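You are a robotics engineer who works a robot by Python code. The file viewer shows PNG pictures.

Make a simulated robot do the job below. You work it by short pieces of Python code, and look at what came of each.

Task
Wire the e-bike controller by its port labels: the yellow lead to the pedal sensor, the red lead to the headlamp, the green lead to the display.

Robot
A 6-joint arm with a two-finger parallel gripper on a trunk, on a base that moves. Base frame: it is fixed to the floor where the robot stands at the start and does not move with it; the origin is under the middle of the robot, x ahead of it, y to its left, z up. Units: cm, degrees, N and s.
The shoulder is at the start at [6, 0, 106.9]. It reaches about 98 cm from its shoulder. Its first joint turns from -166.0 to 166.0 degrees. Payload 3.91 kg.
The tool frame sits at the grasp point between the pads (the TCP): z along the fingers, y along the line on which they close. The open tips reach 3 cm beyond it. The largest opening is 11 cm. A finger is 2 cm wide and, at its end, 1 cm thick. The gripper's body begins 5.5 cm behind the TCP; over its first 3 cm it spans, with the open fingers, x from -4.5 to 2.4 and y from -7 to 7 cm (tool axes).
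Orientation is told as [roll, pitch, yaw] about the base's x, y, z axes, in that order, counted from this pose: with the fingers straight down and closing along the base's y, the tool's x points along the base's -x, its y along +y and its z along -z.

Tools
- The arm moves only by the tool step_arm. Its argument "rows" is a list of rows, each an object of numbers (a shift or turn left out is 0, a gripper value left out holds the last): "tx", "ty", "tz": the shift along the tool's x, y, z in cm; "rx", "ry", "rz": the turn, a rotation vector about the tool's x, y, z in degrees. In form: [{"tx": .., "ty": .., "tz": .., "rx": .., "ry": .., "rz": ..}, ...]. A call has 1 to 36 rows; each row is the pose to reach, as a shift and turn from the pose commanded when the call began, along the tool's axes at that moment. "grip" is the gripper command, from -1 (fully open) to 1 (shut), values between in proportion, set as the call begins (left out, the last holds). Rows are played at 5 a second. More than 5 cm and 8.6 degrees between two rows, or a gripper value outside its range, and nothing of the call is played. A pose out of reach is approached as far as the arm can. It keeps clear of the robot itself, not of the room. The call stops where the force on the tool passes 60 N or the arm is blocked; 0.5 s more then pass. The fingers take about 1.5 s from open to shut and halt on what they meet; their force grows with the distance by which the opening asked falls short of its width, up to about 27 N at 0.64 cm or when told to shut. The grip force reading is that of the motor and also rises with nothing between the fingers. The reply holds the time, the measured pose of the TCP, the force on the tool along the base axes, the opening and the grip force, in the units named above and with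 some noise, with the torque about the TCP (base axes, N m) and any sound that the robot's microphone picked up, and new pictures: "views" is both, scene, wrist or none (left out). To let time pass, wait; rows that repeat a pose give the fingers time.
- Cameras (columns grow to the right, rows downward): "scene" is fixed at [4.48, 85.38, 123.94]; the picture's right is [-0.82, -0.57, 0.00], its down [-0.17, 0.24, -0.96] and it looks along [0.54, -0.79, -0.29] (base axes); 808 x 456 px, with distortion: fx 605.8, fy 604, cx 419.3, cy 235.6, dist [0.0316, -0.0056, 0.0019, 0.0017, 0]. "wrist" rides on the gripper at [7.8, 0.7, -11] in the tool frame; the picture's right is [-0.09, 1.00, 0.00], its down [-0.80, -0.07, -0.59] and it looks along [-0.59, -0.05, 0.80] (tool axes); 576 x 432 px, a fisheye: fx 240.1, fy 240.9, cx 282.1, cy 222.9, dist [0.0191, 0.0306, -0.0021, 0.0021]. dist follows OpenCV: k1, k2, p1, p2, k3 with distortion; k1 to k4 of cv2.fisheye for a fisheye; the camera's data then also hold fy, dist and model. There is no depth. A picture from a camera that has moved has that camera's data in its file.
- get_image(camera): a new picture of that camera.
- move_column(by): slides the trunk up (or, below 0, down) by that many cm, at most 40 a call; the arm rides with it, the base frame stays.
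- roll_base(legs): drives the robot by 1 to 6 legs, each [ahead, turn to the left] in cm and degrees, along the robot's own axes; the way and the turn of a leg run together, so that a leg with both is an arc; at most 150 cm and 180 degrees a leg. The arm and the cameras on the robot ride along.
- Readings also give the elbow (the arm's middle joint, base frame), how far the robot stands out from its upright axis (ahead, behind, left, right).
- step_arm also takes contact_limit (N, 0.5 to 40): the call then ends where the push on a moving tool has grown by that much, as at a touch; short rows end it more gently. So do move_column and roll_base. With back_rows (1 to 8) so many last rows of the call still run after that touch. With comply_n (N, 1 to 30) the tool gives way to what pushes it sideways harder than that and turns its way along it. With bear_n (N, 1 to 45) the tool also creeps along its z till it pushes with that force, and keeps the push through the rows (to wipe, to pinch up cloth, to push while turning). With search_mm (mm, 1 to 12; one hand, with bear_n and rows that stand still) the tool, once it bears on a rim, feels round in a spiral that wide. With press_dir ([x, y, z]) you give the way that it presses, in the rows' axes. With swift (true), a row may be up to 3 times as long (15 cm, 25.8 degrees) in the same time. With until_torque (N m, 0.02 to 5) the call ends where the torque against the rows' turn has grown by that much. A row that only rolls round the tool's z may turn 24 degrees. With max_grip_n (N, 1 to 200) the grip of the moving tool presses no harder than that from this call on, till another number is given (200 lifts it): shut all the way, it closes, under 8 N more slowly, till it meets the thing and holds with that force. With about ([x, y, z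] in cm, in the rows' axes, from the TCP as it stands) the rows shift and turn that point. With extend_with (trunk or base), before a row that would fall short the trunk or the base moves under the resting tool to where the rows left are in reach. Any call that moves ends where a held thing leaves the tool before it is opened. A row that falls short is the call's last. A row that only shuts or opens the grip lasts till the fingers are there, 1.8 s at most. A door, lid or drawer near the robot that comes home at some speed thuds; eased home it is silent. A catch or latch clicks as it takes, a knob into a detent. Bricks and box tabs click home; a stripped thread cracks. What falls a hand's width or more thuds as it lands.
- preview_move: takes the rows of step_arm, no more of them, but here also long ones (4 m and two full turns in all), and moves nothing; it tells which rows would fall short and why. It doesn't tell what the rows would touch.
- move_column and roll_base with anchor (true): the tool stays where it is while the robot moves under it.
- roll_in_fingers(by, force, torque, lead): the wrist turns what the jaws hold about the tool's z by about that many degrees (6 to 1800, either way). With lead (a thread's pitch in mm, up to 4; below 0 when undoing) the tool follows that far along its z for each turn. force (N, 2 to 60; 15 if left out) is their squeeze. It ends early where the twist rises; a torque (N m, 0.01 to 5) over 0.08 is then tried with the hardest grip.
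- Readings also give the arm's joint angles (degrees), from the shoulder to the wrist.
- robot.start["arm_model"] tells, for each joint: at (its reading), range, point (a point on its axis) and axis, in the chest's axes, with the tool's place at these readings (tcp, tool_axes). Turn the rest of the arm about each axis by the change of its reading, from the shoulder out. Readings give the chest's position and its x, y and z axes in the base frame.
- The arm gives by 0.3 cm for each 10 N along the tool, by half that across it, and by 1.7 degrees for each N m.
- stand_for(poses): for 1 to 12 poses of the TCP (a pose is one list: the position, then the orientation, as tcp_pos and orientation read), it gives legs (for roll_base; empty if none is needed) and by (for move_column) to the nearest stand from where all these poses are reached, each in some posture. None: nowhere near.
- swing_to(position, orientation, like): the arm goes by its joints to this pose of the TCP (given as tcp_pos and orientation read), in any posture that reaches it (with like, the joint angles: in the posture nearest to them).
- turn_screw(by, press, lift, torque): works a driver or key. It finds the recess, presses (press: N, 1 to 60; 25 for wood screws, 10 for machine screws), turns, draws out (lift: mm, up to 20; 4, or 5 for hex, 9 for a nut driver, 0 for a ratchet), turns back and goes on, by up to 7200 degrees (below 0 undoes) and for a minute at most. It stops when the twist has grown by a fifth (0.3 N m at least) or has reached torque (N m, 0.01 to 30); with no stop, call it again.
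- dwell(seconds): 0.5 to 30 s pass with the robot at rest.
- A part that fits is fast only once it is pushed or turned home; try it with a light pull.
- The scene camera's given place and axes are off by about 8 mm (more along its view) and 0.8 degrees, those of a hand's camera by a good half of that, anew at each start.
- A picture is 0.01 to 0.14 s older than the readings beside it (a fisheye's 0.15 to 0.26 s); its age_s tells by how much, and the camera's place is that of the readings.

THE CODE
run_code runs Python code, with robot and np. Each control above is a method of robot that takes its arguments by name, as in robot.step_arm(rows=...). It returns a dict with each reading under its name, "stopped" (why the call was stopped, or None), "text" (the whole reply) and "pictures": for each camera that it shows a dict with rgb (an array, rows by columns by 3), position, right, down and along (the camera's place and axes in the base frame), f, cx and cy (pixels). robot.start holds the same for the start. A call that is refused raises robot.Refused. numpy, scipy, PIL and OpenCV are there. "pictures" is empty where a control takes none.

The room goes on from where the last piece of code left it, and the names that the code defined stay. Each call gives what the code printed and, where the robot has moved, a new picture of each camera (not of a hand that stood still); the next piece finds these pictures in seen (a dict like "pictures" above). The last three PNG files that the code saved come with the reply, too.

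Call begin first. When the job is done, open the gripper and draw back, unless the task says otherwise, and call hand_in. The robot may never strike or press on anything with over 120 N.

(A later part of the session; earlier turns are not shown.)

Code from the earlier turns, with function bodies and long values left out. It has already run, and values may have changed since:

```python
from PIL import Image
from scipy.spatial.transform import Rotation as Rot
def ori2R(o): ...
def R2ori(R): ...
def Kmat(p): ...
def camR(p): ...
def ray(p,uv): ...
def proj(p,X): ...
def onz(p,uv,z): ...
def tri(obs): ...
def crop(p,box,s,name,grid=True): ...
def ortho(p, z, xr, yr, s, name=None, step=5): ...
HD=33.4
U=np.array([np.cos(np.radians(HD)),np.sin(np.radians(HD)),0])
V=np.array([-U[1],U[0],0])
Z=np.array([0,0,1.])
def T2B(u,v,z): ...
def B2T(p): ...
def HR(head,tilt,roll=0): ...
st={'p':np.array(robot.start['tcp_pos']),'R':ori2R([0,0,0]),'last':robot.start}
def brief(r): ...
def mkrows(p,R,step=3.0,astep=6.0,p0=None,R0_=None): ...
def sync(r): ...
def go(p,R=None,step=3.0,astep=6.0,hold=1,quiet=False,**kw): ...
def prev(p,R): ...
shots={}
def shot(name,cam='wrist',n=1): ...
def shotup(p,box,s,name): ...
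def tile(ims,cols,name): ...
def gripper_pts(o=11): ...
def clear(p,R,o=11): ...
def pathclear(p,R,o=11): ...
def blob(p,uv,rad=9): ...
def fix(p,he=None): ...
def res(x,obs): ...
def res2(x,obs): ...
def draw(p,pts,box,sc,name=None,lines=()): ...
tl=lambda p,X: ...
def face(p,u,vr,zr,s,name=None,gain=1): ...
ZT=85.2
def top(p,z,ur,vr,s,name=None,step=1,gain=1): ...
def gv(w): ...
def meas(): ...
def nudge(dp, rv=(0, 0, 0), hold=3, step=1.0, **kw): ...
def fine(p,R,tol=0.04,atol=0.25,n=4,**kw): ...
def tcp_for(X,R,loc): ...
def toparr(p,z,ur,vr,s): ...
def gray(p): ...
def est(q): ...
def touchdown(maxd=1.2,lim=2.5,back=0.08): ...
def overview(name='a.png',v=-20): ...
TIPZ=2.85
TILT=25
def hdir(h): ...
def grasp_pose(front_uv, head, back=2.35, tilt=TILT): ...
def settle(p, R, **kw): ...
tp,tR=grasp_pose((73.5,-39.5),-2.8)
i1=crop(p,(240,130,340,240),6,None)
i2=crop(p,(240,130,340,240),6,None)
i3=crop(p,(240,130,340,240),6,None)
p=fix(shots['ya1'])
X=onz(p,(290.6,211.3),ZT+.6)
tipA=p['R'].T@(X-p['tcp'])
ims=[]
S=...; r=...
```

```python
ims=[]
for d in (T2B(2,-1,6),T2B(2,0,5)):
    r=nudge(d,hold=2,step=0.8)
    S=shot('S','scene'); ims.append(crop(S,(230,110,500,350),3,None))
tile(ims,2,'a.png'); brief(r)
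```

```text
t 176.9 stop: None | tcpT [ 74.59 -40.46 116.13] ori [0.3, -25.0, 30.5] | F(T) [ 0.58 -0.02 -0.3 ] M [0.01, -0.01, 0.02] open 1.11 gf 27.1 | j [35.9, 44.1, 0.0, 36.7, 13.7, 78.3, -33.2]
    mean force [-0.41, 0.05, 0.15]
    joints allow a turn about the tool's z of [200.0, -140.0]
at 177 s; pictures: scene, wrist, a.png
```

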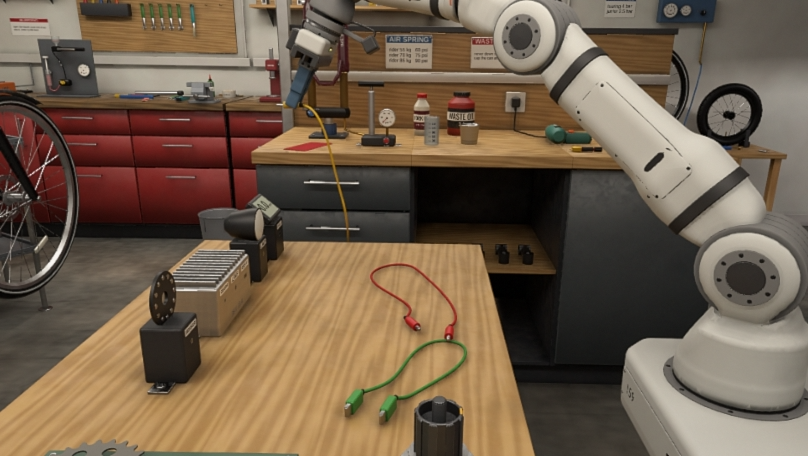

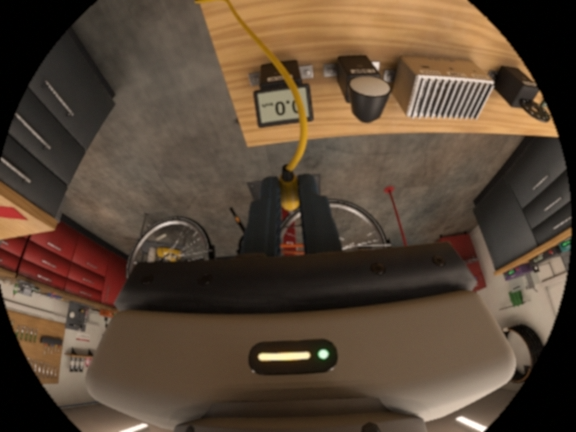

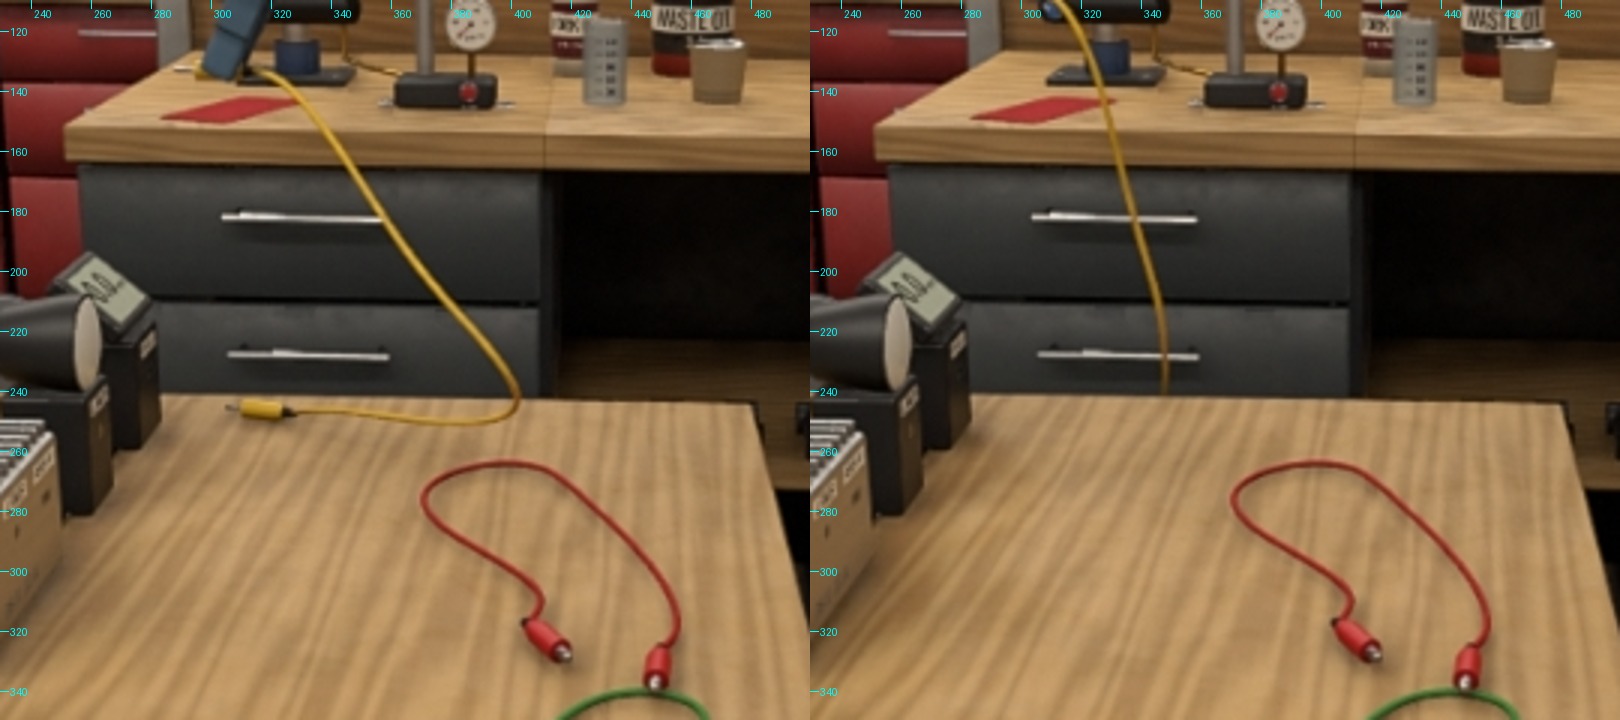

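```python
ims=[]
for X in (T2B(71,-28,126),T2B(71,-16,127),T2B(71,-6,123)):
    r=go(X,HR(HD,TILT),hold=3,step=0.8,contact_limit=6); 
    S=shot('S','scene'); ims.append(crop(S,(200,110,500,350),2,None))
    if r['stopped']: break
tile(ims,3,'a.png')
```

```text
t 189.2 stop: None | tcpT [ 71.08 -28.07 126.  ] ori [0.1, -24.9, 33.0] | F(T) [-0.17 -0.25 -1.2 ] M [-0.02, 0.01, -0.01] open 1.11 gf 27.5 | j [28.2, 27.4, 0.0, 49.6, 11.6, 80.7, -27.3]
    mean force [-0.27, -0.06, -0.74]
    joints allow a turn about the tool's z of [200.0, -140.0]
   err [ 0.08 -0.07  0.  ] [ 0.02  0.13 -0.36]
t 194.8 stop: None | tcpT [ 70.88 -16.17 126.99] ori [0.2, -24.9, 33.0] | F(T) [-2.05  0.16 -0.3 ] M [0.04, -0.03, -0.02] open 1.11 gf 27.1 | j [16.7, 18.9, 0.0, 61.3, 7.1, 75.8, -16.5]
    mean force [-0.37, -0.02, -0.1]
    joints allow a turn about the tool's z of [180.0, -150.0]
   err [-0.12 -0.17 -0.01] [ 0.1   0.18 -0.32]
t 199.9 stop: None | tcpT [ 70.99  -6.17 122.98] ori [0.2, -24.9, 33.0] | F(T) [0.19 0.11 0.2 ] M [-0.02, -0.01, 0.01] open 1.11 gf 26.8 | j [5.7, 14.4, 0.0, 73.9, 2.5, 66.8, -5.6]
    mean force [-0.1, -0.03, -0.14]
    joints allow a turn about the tool's z of [170.0, -160.0]
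   err [-0.01 -0.17 -0.02] [ 0.1   0.18 -0.32]
at 200 s; pictures: scene, wrist, a.png
```

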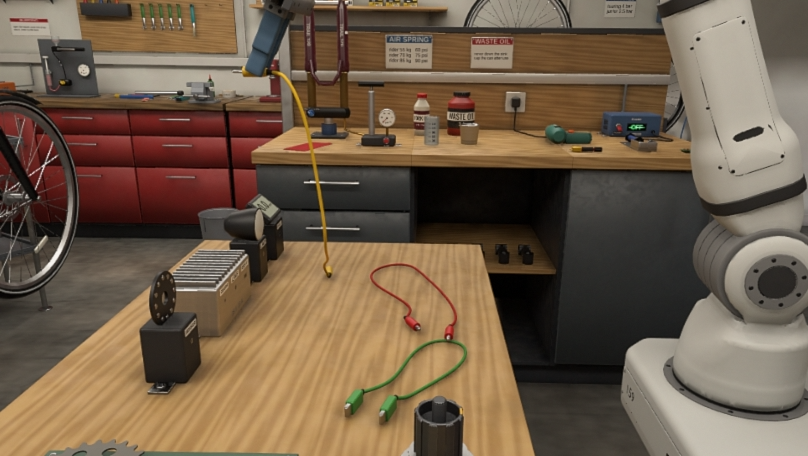

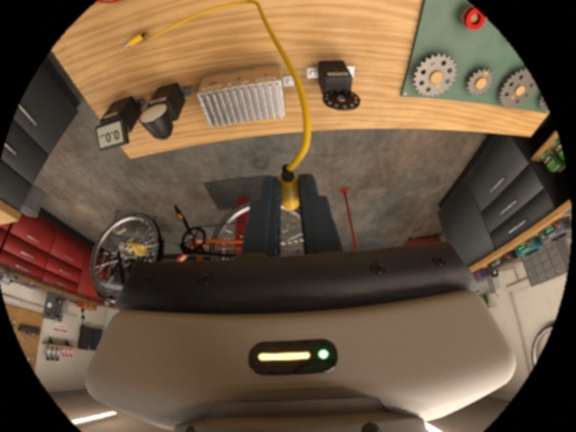

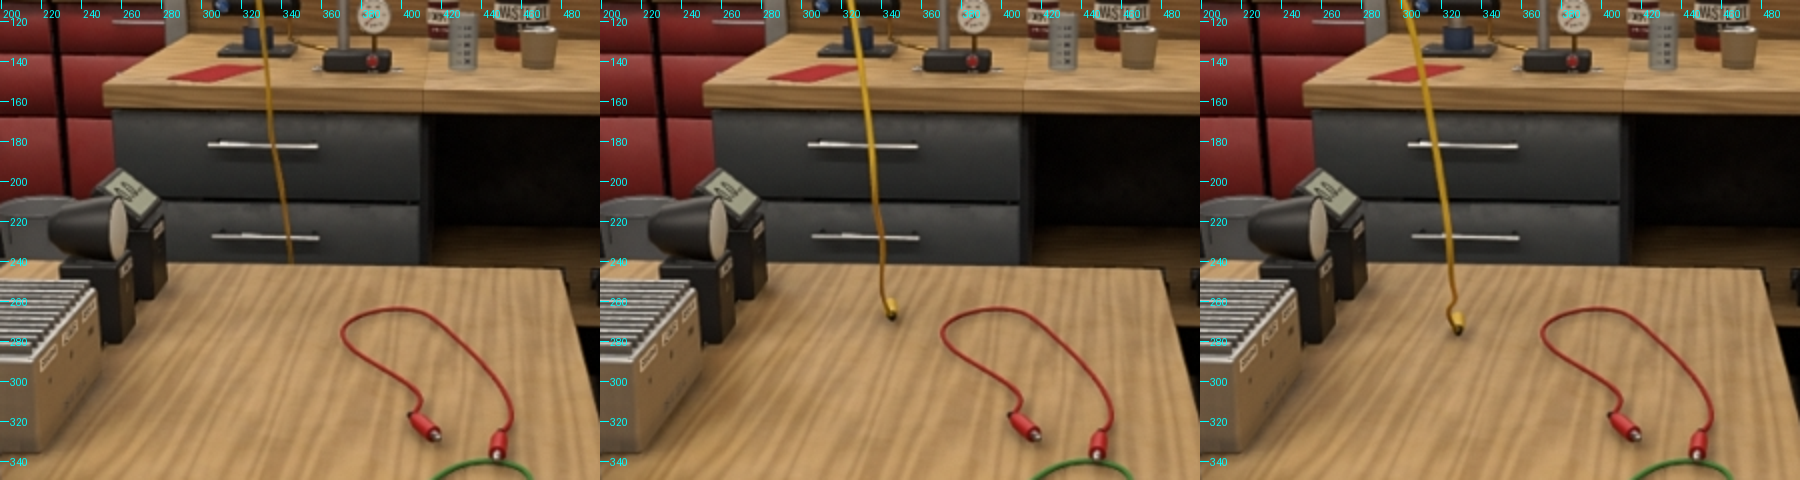

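```python
RI=HR(HD,TILT)
SOCK={'sen':np.array([79.3,3.17,89.5]),'cS':np.array([79.32,-8.96,89.55]),'cL':np.array([79.3,-13.81,89.55]),'cD':np.array([79.28,-18.65,89.55]),'lamp':np.array([79.45,-29.22,89.55]),'disp':np.array([79.55,-40.97,89.55])}
def ins_pose(name,tip,gap,R=None):
    R=RI if R is None else R
    return T2B(*(SOCK[name]-[gap,0,0]))-R@tip
r=go(T2B(71,7,110),RI,hold=0,step=1.0,quiet=True)
r=go(T2B(71,9,98),RI,hold=0,step=1.0,quiet=True)
tp=ins_pose('sen',tipA,3.0); print(B2T(tp),clear(tp,RI,1.2))
r=go(tp,RI,hold=4,step=0.8)
p=fix(shot('w',n=3)); draw(p,[T2B(*SOCK['sen']),tl(p,tipA)],(240,160,340,260),8,'a.png')
S=shot('S','scene',n=4); crop(S,(130,260,330,400),6,'b.png')
```

```text
[72.73  3.55 91.93] (3.59, 4.8)
t 210.5 stop: None | tcpT [72.65  3.39 91.75] ori [0.2, -24.9, 33.0] | F(T) [-0.7   0.94 -1.3 ] M [0.0, -0.01, 0.01] open 1.11 gf 27.1 | j [-4.9, 28.2, 0.0, 103.9, -5.5, 23.1, 10.0]
    mean force [0.61, 0.0, -0.16]
    joints allow a turn about the tool's z of [160.0, -180.0]
   err [-0.08 -0.16 -0.18] [ 0.1   0.18 -0.32]
at 211 s; pictures: scene, wrist, a.png, b.png
```

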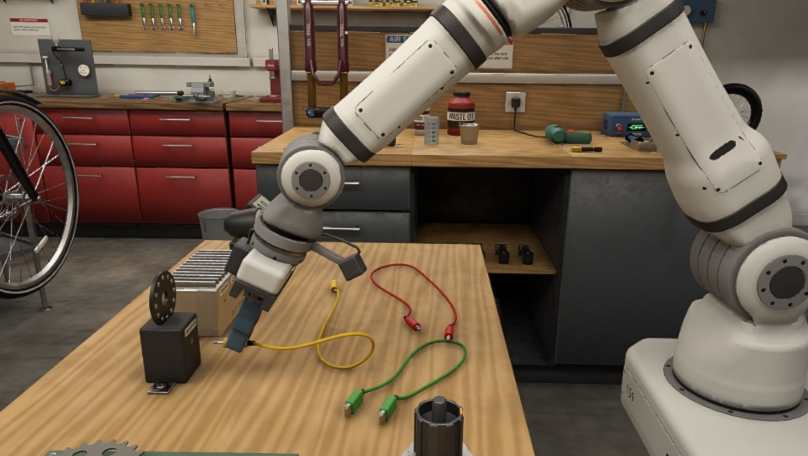

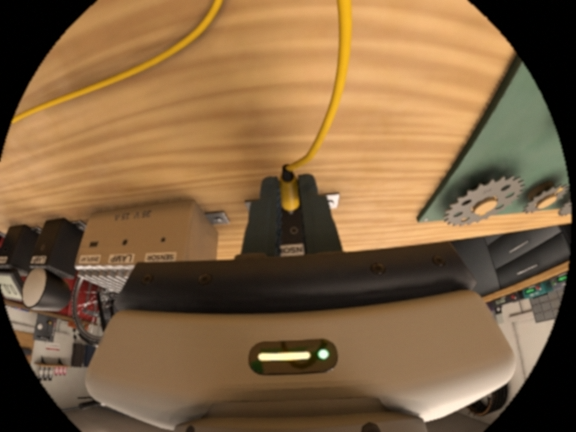

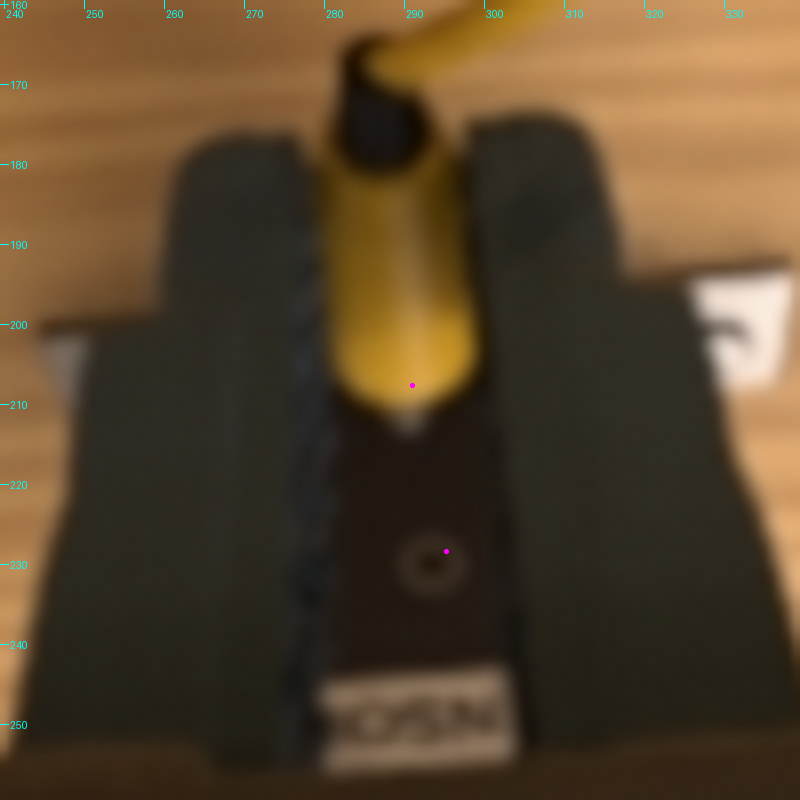

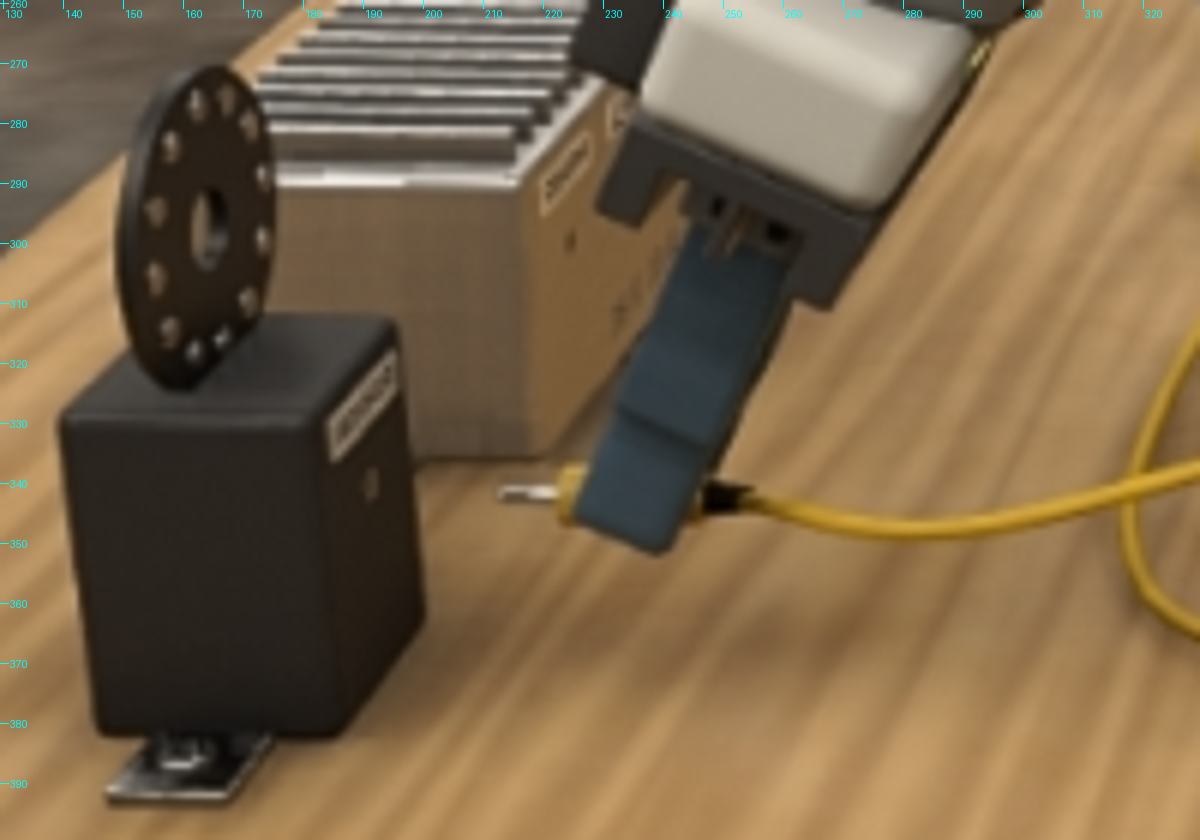

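```python
# camera-in-tool (nominal), averaged over the shots
Cs=[];Ps=[]
for n,q in shots.items():
    if q['model']=='fisheye':
        Cs.append(Rot.from_matrix(q['R'].T@camR(q))); Ps.append(q['R'].T@(q['position']-q['tcp']))
CT=Rot.concatenate(Cs).mean().as_matrix(); PTc=np.median(Ps,0); print(PTc,CT)
def wshot(name='w',n=3):
    q=shot(name,n=n); C=Rot.from_matrix(camR(q)).as_matrix(); q['R']=C@CT.T; q['tcp']=q['position']-q['R']@PTc
    return fix(q)
def retool(q):
    q=dict(q); C=Rot.from_matrix(camR(q)).as_matrix(); q['R']=C@CT.T; q['tcp']=q['position']-q['R']@PTc; return fix(q)
p=retool(shots['ya1']); X=onz(p,(290.6,211.6),ZT+.6); tipA=p['R'].T@(X-p['tcp']); print(B2T(X),tipA)
def gcrop(p,box,s,gain=1,gamma=1,pts=()):
    q=dict(p); q['rgb']=np.clip(255*(p['rgb']/255.*gain)**gamma,0,255).astype(np.uint8); return draw(q,list(pts),box,s)
r=nudge(T2B(2.2,-0.05,0.1),hold=4,step=0.5,contact_limit=3); brief(r)
p=wshot(n=6); i1=gcrop(p,(270,190,315,240),16,2.5,0.8)
S=shot('S','scene',n=6); i2=gcrop(S,(178,320,228,360),20,1.5,0.8)
tile([i1,i2],2,'a.png')
```

```text
[  7.87   0.51 -11.  ] [[-0.09 -0.8  -0.59]
 [ 1.   -0.07 -0.05]
 [ 0.   -0.59  0.8 ]]
[ 74.35 -39.79  85.8 ] [-2.31 -0.27  3.63]
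t 212.5 stop: None | tcpT [74.88  3.38 91.97] ori [0.2, -24.9, 33.0] | F(T) [ 0.   -0.36  0.1 ] M [-0.01, 0.02, 0.02] open 1.11 gf 26.7 | j [-4.7, 30.6, 0.0, 99.3, -4.8, 25.3, 9.1]
    mean force [-0.05, -0.01, -0.09]
    joints allow a turn about the tool's z of [160.0, -180.0]
at 213 s; pictures: scene, wrist, a.png
```

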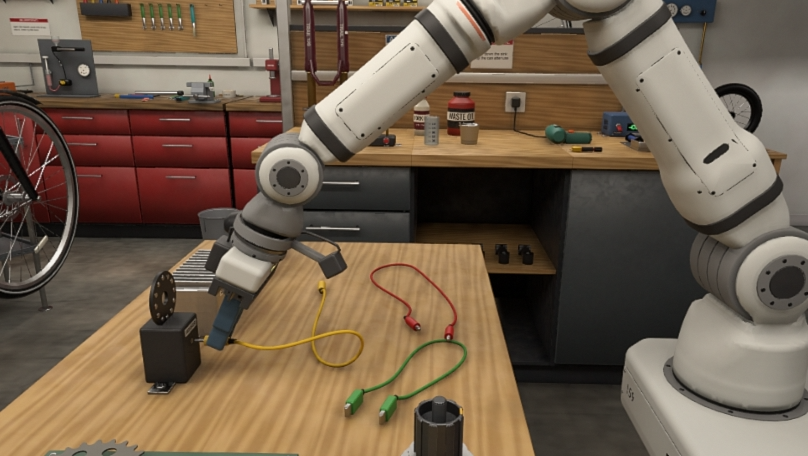

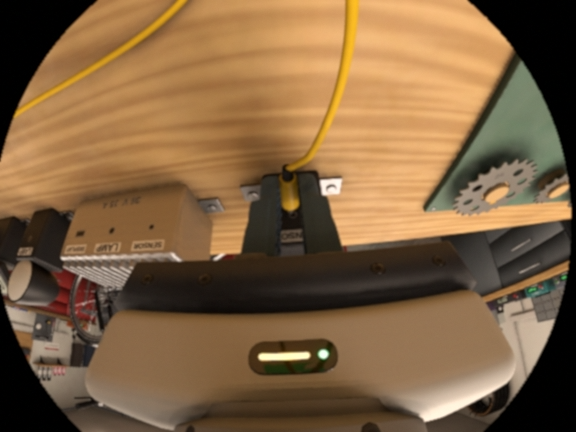

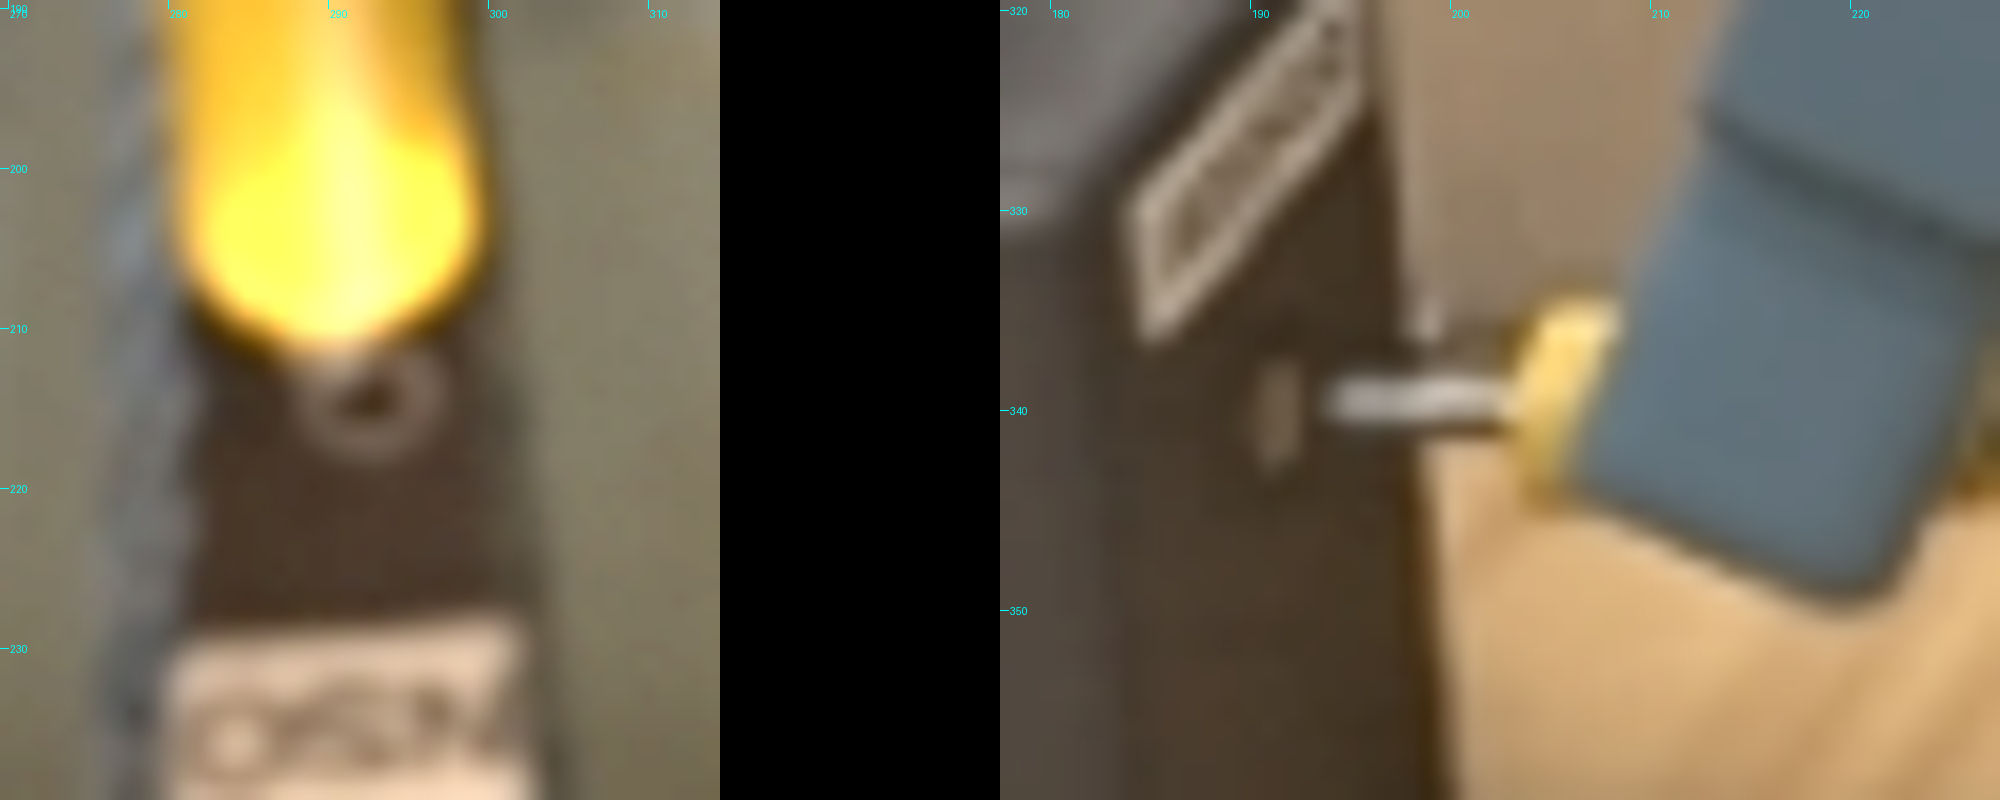

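```python
print(np.std(Ps,0).round(3).tolist()); print(np.array(Ps)[:30])
def jac(p,X):
    return np.array([(proj(p,X+0.05*a)-proj(p,X-0.05*a))/0.1 for a in(U,V,Z)]).T
def offset(p,S,X,dw,ds,ws=0.7):
    A=np.r_[jac(p,X),ws*jac(S,X)]; b=np.r_[dw,ws*np.array(ds)]
    d=np.linalg.lstsq(A,b,rcond=None)[0]; print('socket - tip (u,v,z)',d,'res',A@d-b); return d
X=T2B(*SOCK['sen']); print(jac(p,X),jac(S,X))
offset(p,S,X,np.array((292.5,213.8))-(290.5,211.8),np.array((191.2,340.2))-(193.8,339.8))
```

```text
[0.113, 0.089, 0.098]
[[  7.87   0.58 -10.92]
 [  7.87   0.58 -10.96]
 [  7.92   0.56 -11.08]
 [  7.81   0.61 -11.03]
 [  8.01   0.58 -11.24]
 [  7.76   0.56 -10.91]
 [  7.93   0.63 -11.03]
 [  7.82   0.5  -11.03]
 [  7.62   0.51 -11.01]
 [  7.88   0.68 -10.92]
 [  7.72   0.47 -10.88]
 [  7.98   0.47 -10.93]
 [  8.1    0.63 -11.07]
 [  7.78   0.41 -11.17]
 [  7.84   0.39 -11.  ]
 [  7.9    0.48 -10.79]
 [  7.77   0.5  -11.11]
 [  7.87   0.51 -10.9 ]
 [  7.76   0.54 -10.85]
 [  7.87   0.33 -11.  ]
 [  7.88   0.51 -11.01]
 [  7.88   0.71 -10.82]
 [  7.71   0.52 -11.  ]
 [  7.58   0.57 -10.99]
 [  7.7    0.51 -10.96]
 [  8.01   0.42 -11.06]
 [  7.87   0.48 -11.09]
 [  7.99   0.5  -11.03]
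 [  7.93   0.38 -10.9 ]
 [  7.83   0.45 -11.03]]
[[ 0.56 12.87  0.94]
 [ 6.47 -1.1  11.18]] [[-8.29 -3.15 -0.87]
 [-0.04  3.91 -7.49]]
socket - tip (u,v,z) [0.26 0.14 0.04] res [ 0.01 -0.04 -0.05 -0.09]
at 213 s; pictures: none, as the robot has not moved
```

```python
def pair(sock,name='a.png',n=4,gain=2.5):
    p=wshot(n=n); i1=gcrop(p,(268,185,316,240),14,gain,0.8)
    S=shot('S','scene',n=n); c=np.round(proj(S,T2B(*SOCK[sock]))).astype(int)
    i2=gcrop(S,(c[0]-14,c[1]-24,c[0]+40,c[1]+18),18,1.5,0.8)
    o=Image.new('RGB',(i1.width+i2.width,max(i1.height,i2.height))); o.paste(i1,(0,0)); o.paste(i2,(i1.width,0)); o.save(name); return p,S
def mf(r): return B2T(r.get('mean force',r['wrist_force']))
def push(d,lim,step=0.08,hold=0):
    p0=st['p'].copy(); Rc=st['R'].copy()
    r=go(p0+d*U,step=step,hold=hold,contact_limit=lim,quiet=True)
    if r['stopped']:
        # the command stays on the line
        st['R']=Rc; st['p']=p0+U*((np.array(r['tcp_pos'])-p0)@U)
    r2=robot.dwell(seconds=0.5); st['last']=r2
    print('push',d,'stopped' if r['stopped'] else 'free','tcp',B2T(r2['tcp_pos']),'F',mf(r2),'M',r2['moment'],'open',r2['opening'],[ (k,x[k]) for x in (r,r2) for k in x if 'sound' in k or 'hear' in k])
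    return r
r=nudge(T2B(0,0.14,0.03),hold=3)
p,S=pair('sen','a.png')
r=push(0.8,4)
p,S=pair('sen','b.png')
```

```text
push 0.8 free tcp [75.63  3.4  92.04] F [-3.48 -0.19 -0.59] M [-0.07, 0.11, -0.01] open 1.11 []
at 217 s; pictures: scene, wrist, a.png, b.png
```

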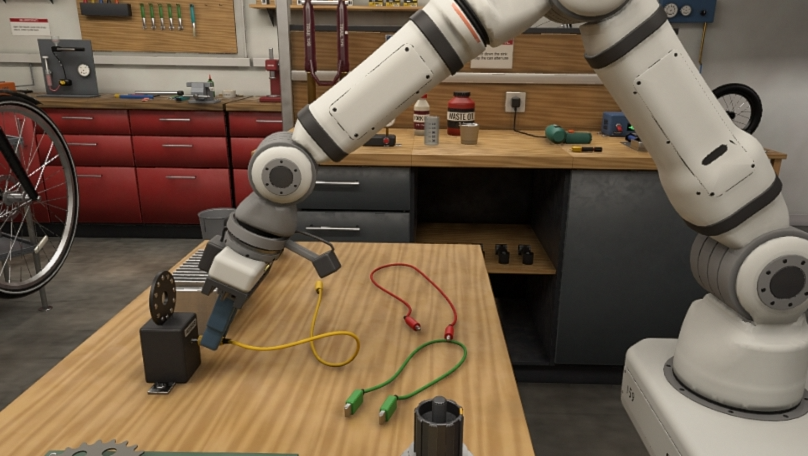

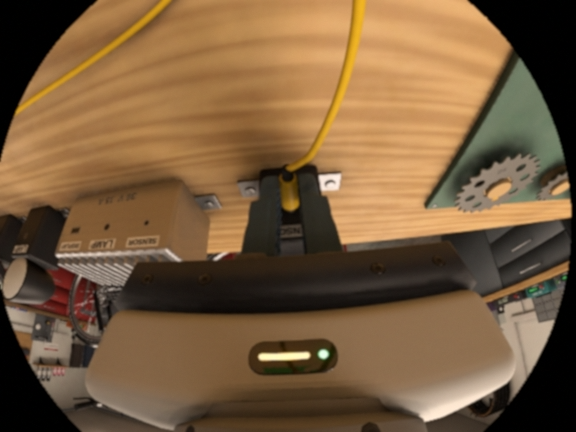

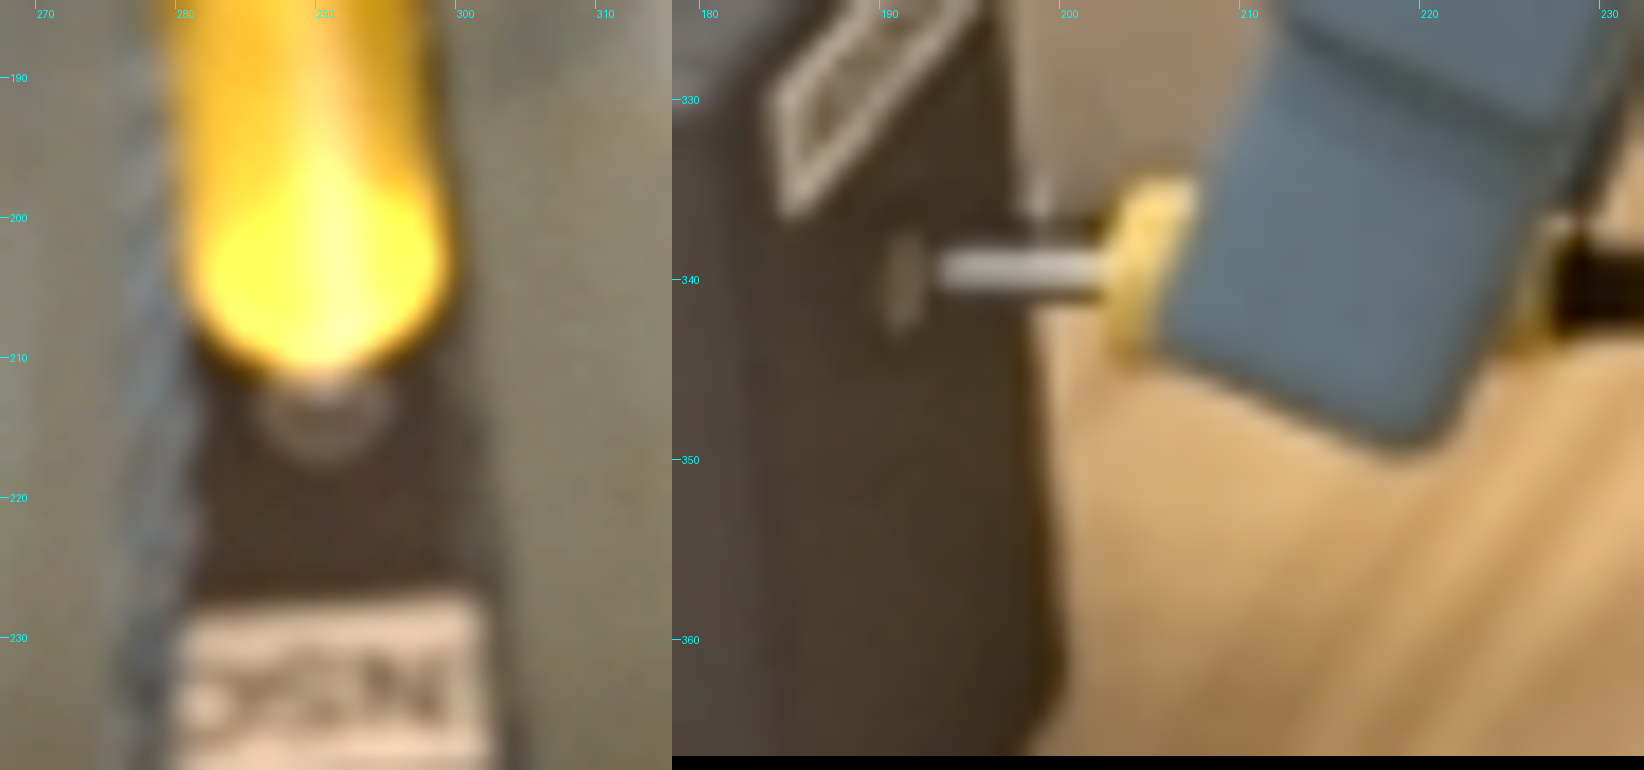

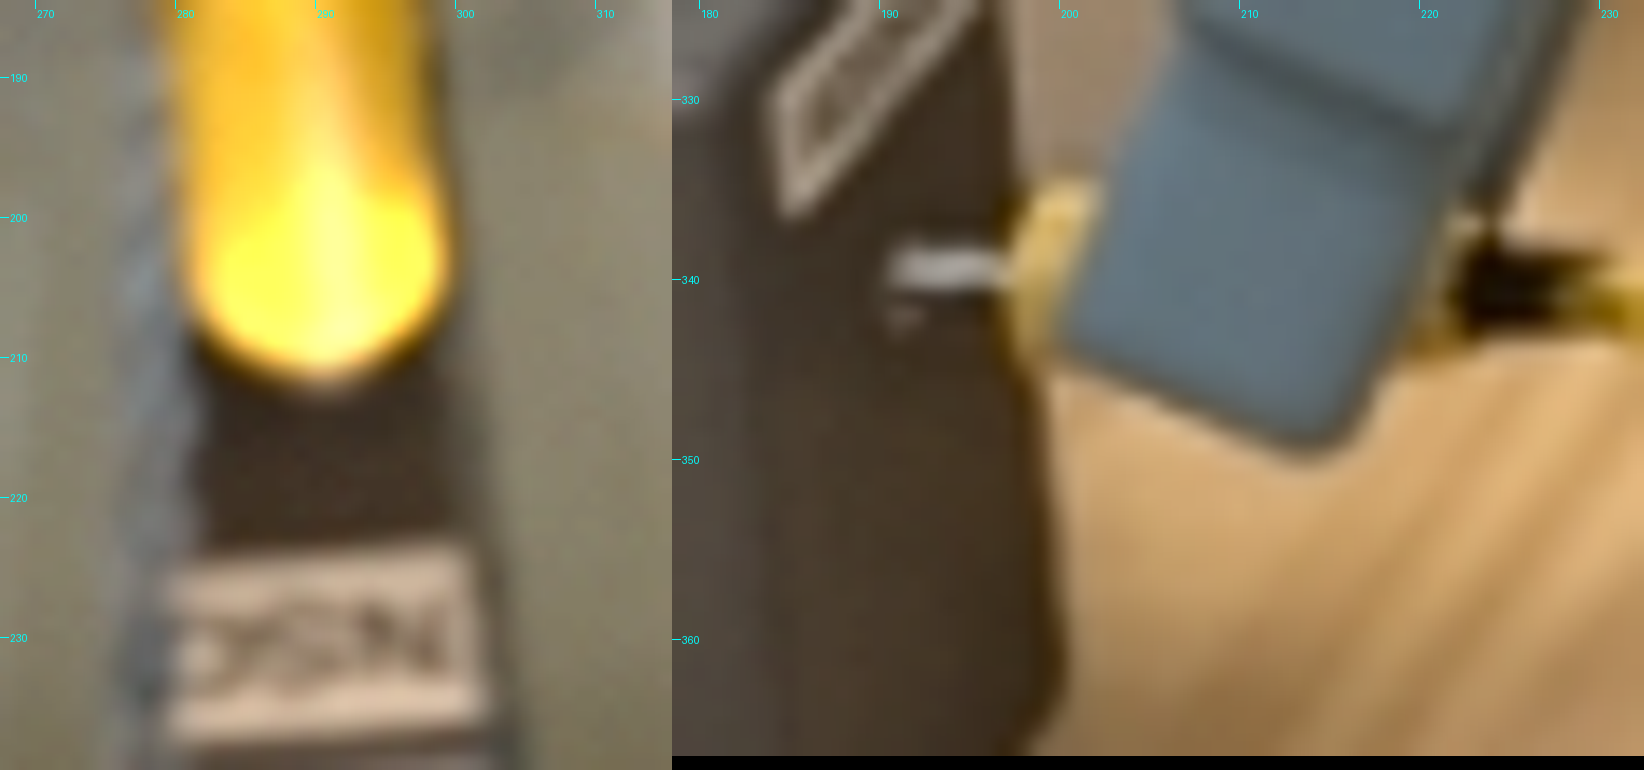

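```python
for i in range(5):
    r=push(0.25,10)
    if r['stopped'] or mf(st['last'])[0]<-14: break
print(r['text'])
p,S=pair('sen','a.png')
```

```text
push 0.25 free tcp [75.91  3.45 92.04] F [-2.32 -0.17 -2.03] M [-0.07, 0.14, 0.0] open 1.11 []
push 0.25 free tcp [76.04  3.35 92.04] F [-5.69 -0.45 -1.69] M [-0.14, 0.16, -0.01] open 1.11 []
push 0.25 free tcp [76.15  3.5  92.18] F [-9.3  -0.46 -1.39] M [-0.15, 0.23, -0.02] open 1.11 []
push 0.25 free tcp [76.39  3.33 92.03] F [-8.93 -0.58 -0.23] M [-0.09, 0.23, -0.01] open 1.11 []
push 0.25 free tcp [76.56  3.41 92.07] F [-11.07  -0.39  -0.33] M [-0.13, 0.22, -0.01] open 1.11 [('heard', 'snap')]
t: 225.4
tcp_pos: [62.04, 44.99, 92.07]
orientation: [0.1, -24.3, 32.9]
wrist_force: [-8.8, -6.0, -1.0]
moment: [-0.15, 0.23, -0.01]
opening: 1.11
gripper_force: 26.9
joint angles: [-4.6, 32.9, 0.0, 95.1, -4.4, 27.8, 8.6]
elbow: [30.36, 20.98, 130.56]
joints allow a turn about the tool's z of: [160.0, -180.0]
trunk travel left (down, up): [-41.4, 19.6]
robot x, y, heading: [5.82, 2.58, 33.8]
stands out: [72.7, 26.0, 26.3, 26.3]
chest position: [5.77, 2.23, 98.83]
chest axes: [[0.8332, 0.553, 0.0008], [-0.553, 0.8332, 0.0], [-0.0007, -0.0005, 1.0]]
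heard: snap
at 226 s; pictures: scene, wrist, a.png
```

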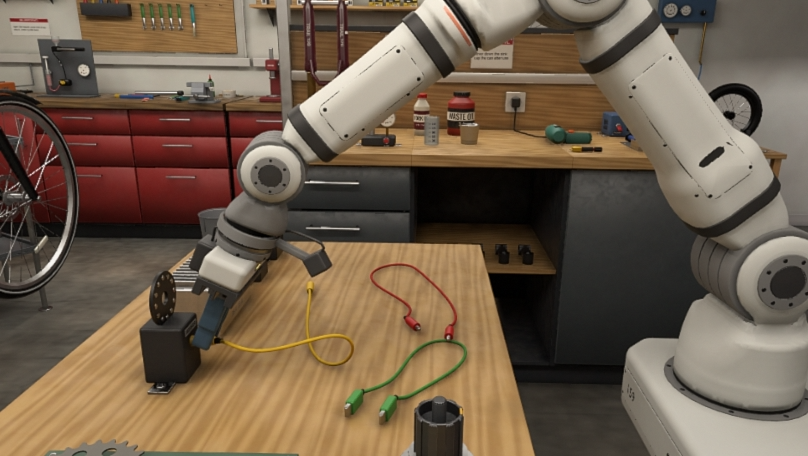

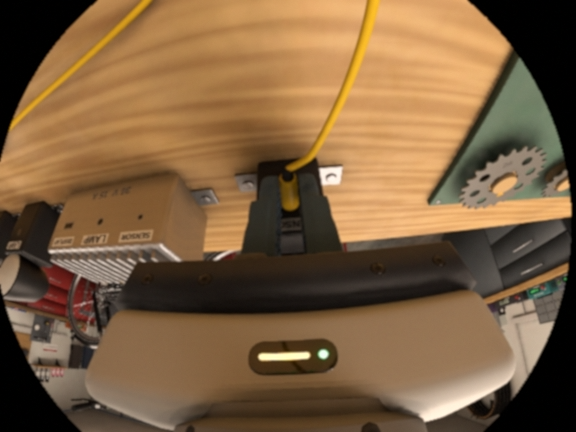

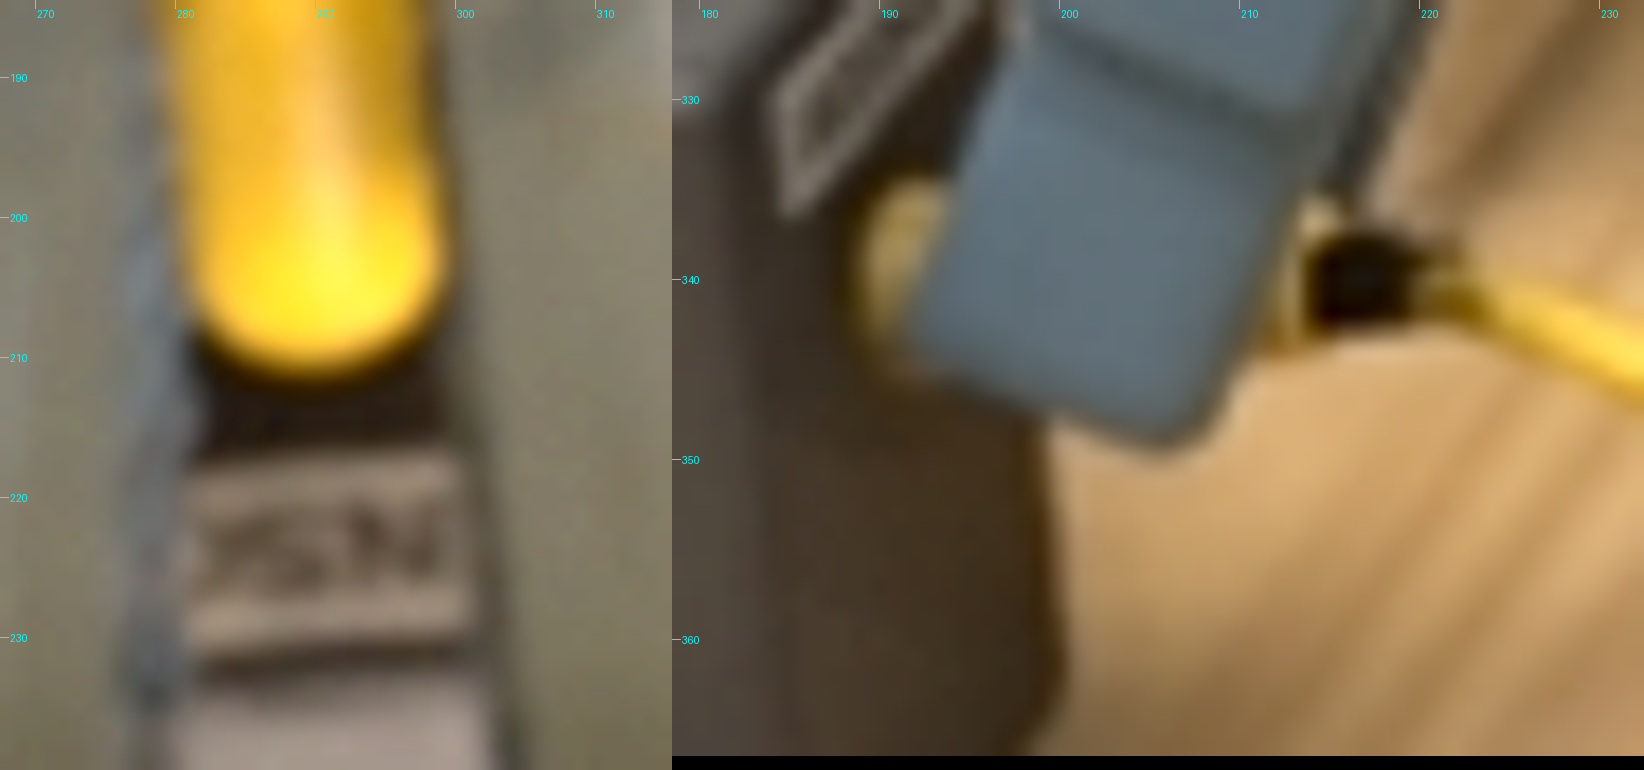

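```python
r=push(0.2,10)
for i in range(6):
    r=push(-0.15,20)
    if mf(st['last'])[0]>1.8: break
p,S=pair('sen','a.png')
```

```text
push 0.2 free tcp [76.57  3.42 92.08] F [-16.04  -2.85   1.59] M [-0.19, 0.2, -0.06] open 1.11 []
push -0.15 free tcp [76.57  3.41 92.08] F [-13.19  -0.67   0.25] M [-0.2, 0.22, -0.01] open 1.11 []
push -0.15 free tcp [76.56  3.41 92.07] F [-8.98 -0.23 -0.37] M [-0.09, 0.21, 0.02] open 1.11 []
push -0.15 free tcp [76.55  3.43 92.05] F [-4.33 -2.06 -0.68] M [-0.11, 0.04, -0.04] open 1.11 []
push -0.15 free tcp [76.54  3.41 92.04] F [-1.56 -0.72 -0.3 ] M [0.0, 0.01, 0.07] open 1.11 []
push -0.15 free tcp [76.52  3.41 92.02] F [ 2.49 -0.16  1.05] M [0.04, -0.05, 0.01] open 1.11 []
at 234 s; pictures: scene, wrist, a.png
```

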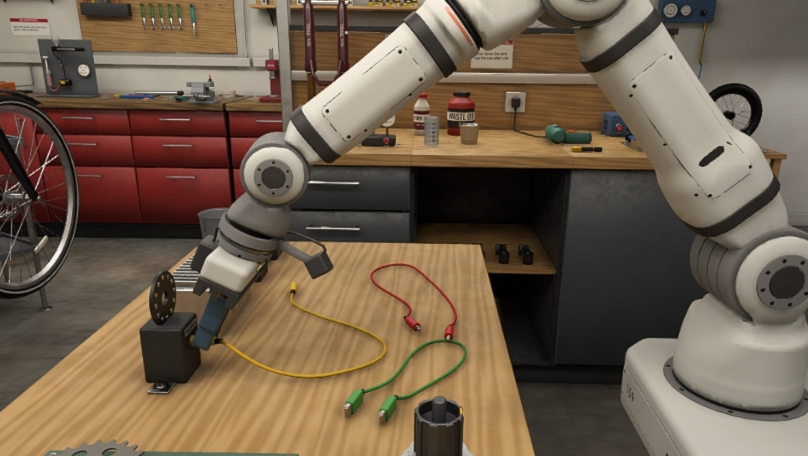

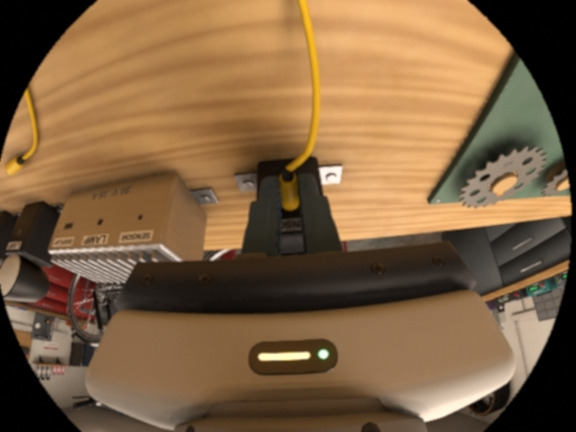

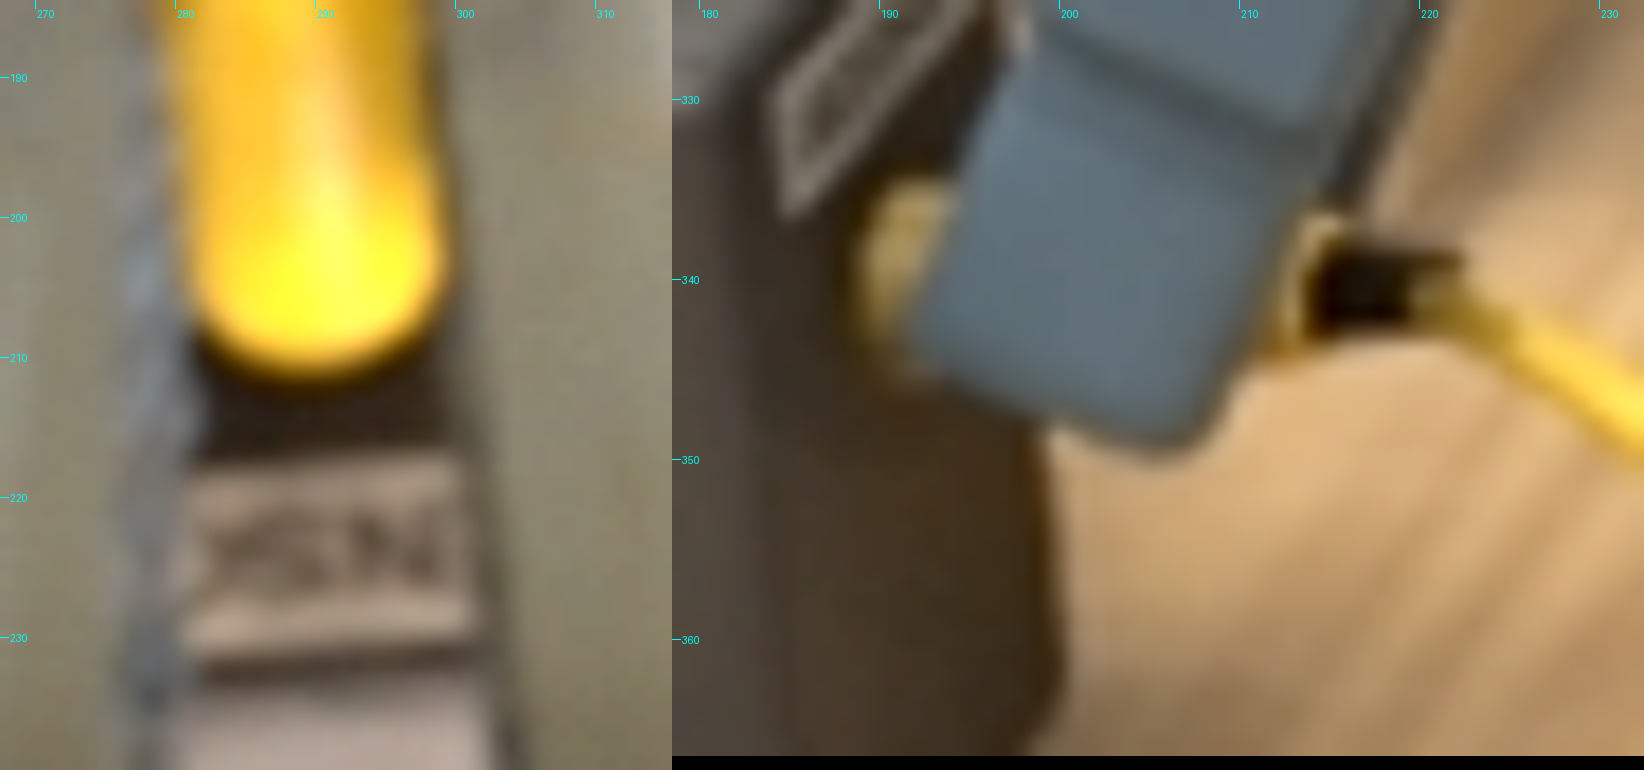

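```python
def release(w=2.6):
    r=go(st['p'],grip=gv(w),hold=4,quiet=True); print('open',r['opening'],'F',mf(r))
    r=nudge(-st['R'][:,2]*6,hold=2,step=0.6); print('F',mf(r),r['stopped'])
r=push(0.35,20); r=push(-0.2,20)
release()
p,S=pair('sen','b.png')
r=go(T2B(70,-8,104),HR(HD,10),hold=0,quiet=True)
p=overview(v=-15)
```

```text
push 0.35 free tcp [76.55  3.41 92.05] F [-4.42 -0.4   1.44] M [-0.05, 0.01, 0.0] open 1.11 []
push -0.2 free tcp [76.52  3.41 92.02] F [-0.61  0.24  2.54] M [0.02, -0.05, -0.02] open 1.11 []
open 2.6 F [-0.12  0.29  0.43]
F [-0.11 -0.22  0.15] None
at 245 s; pictures: scene, wrist, b.png, a.png
```

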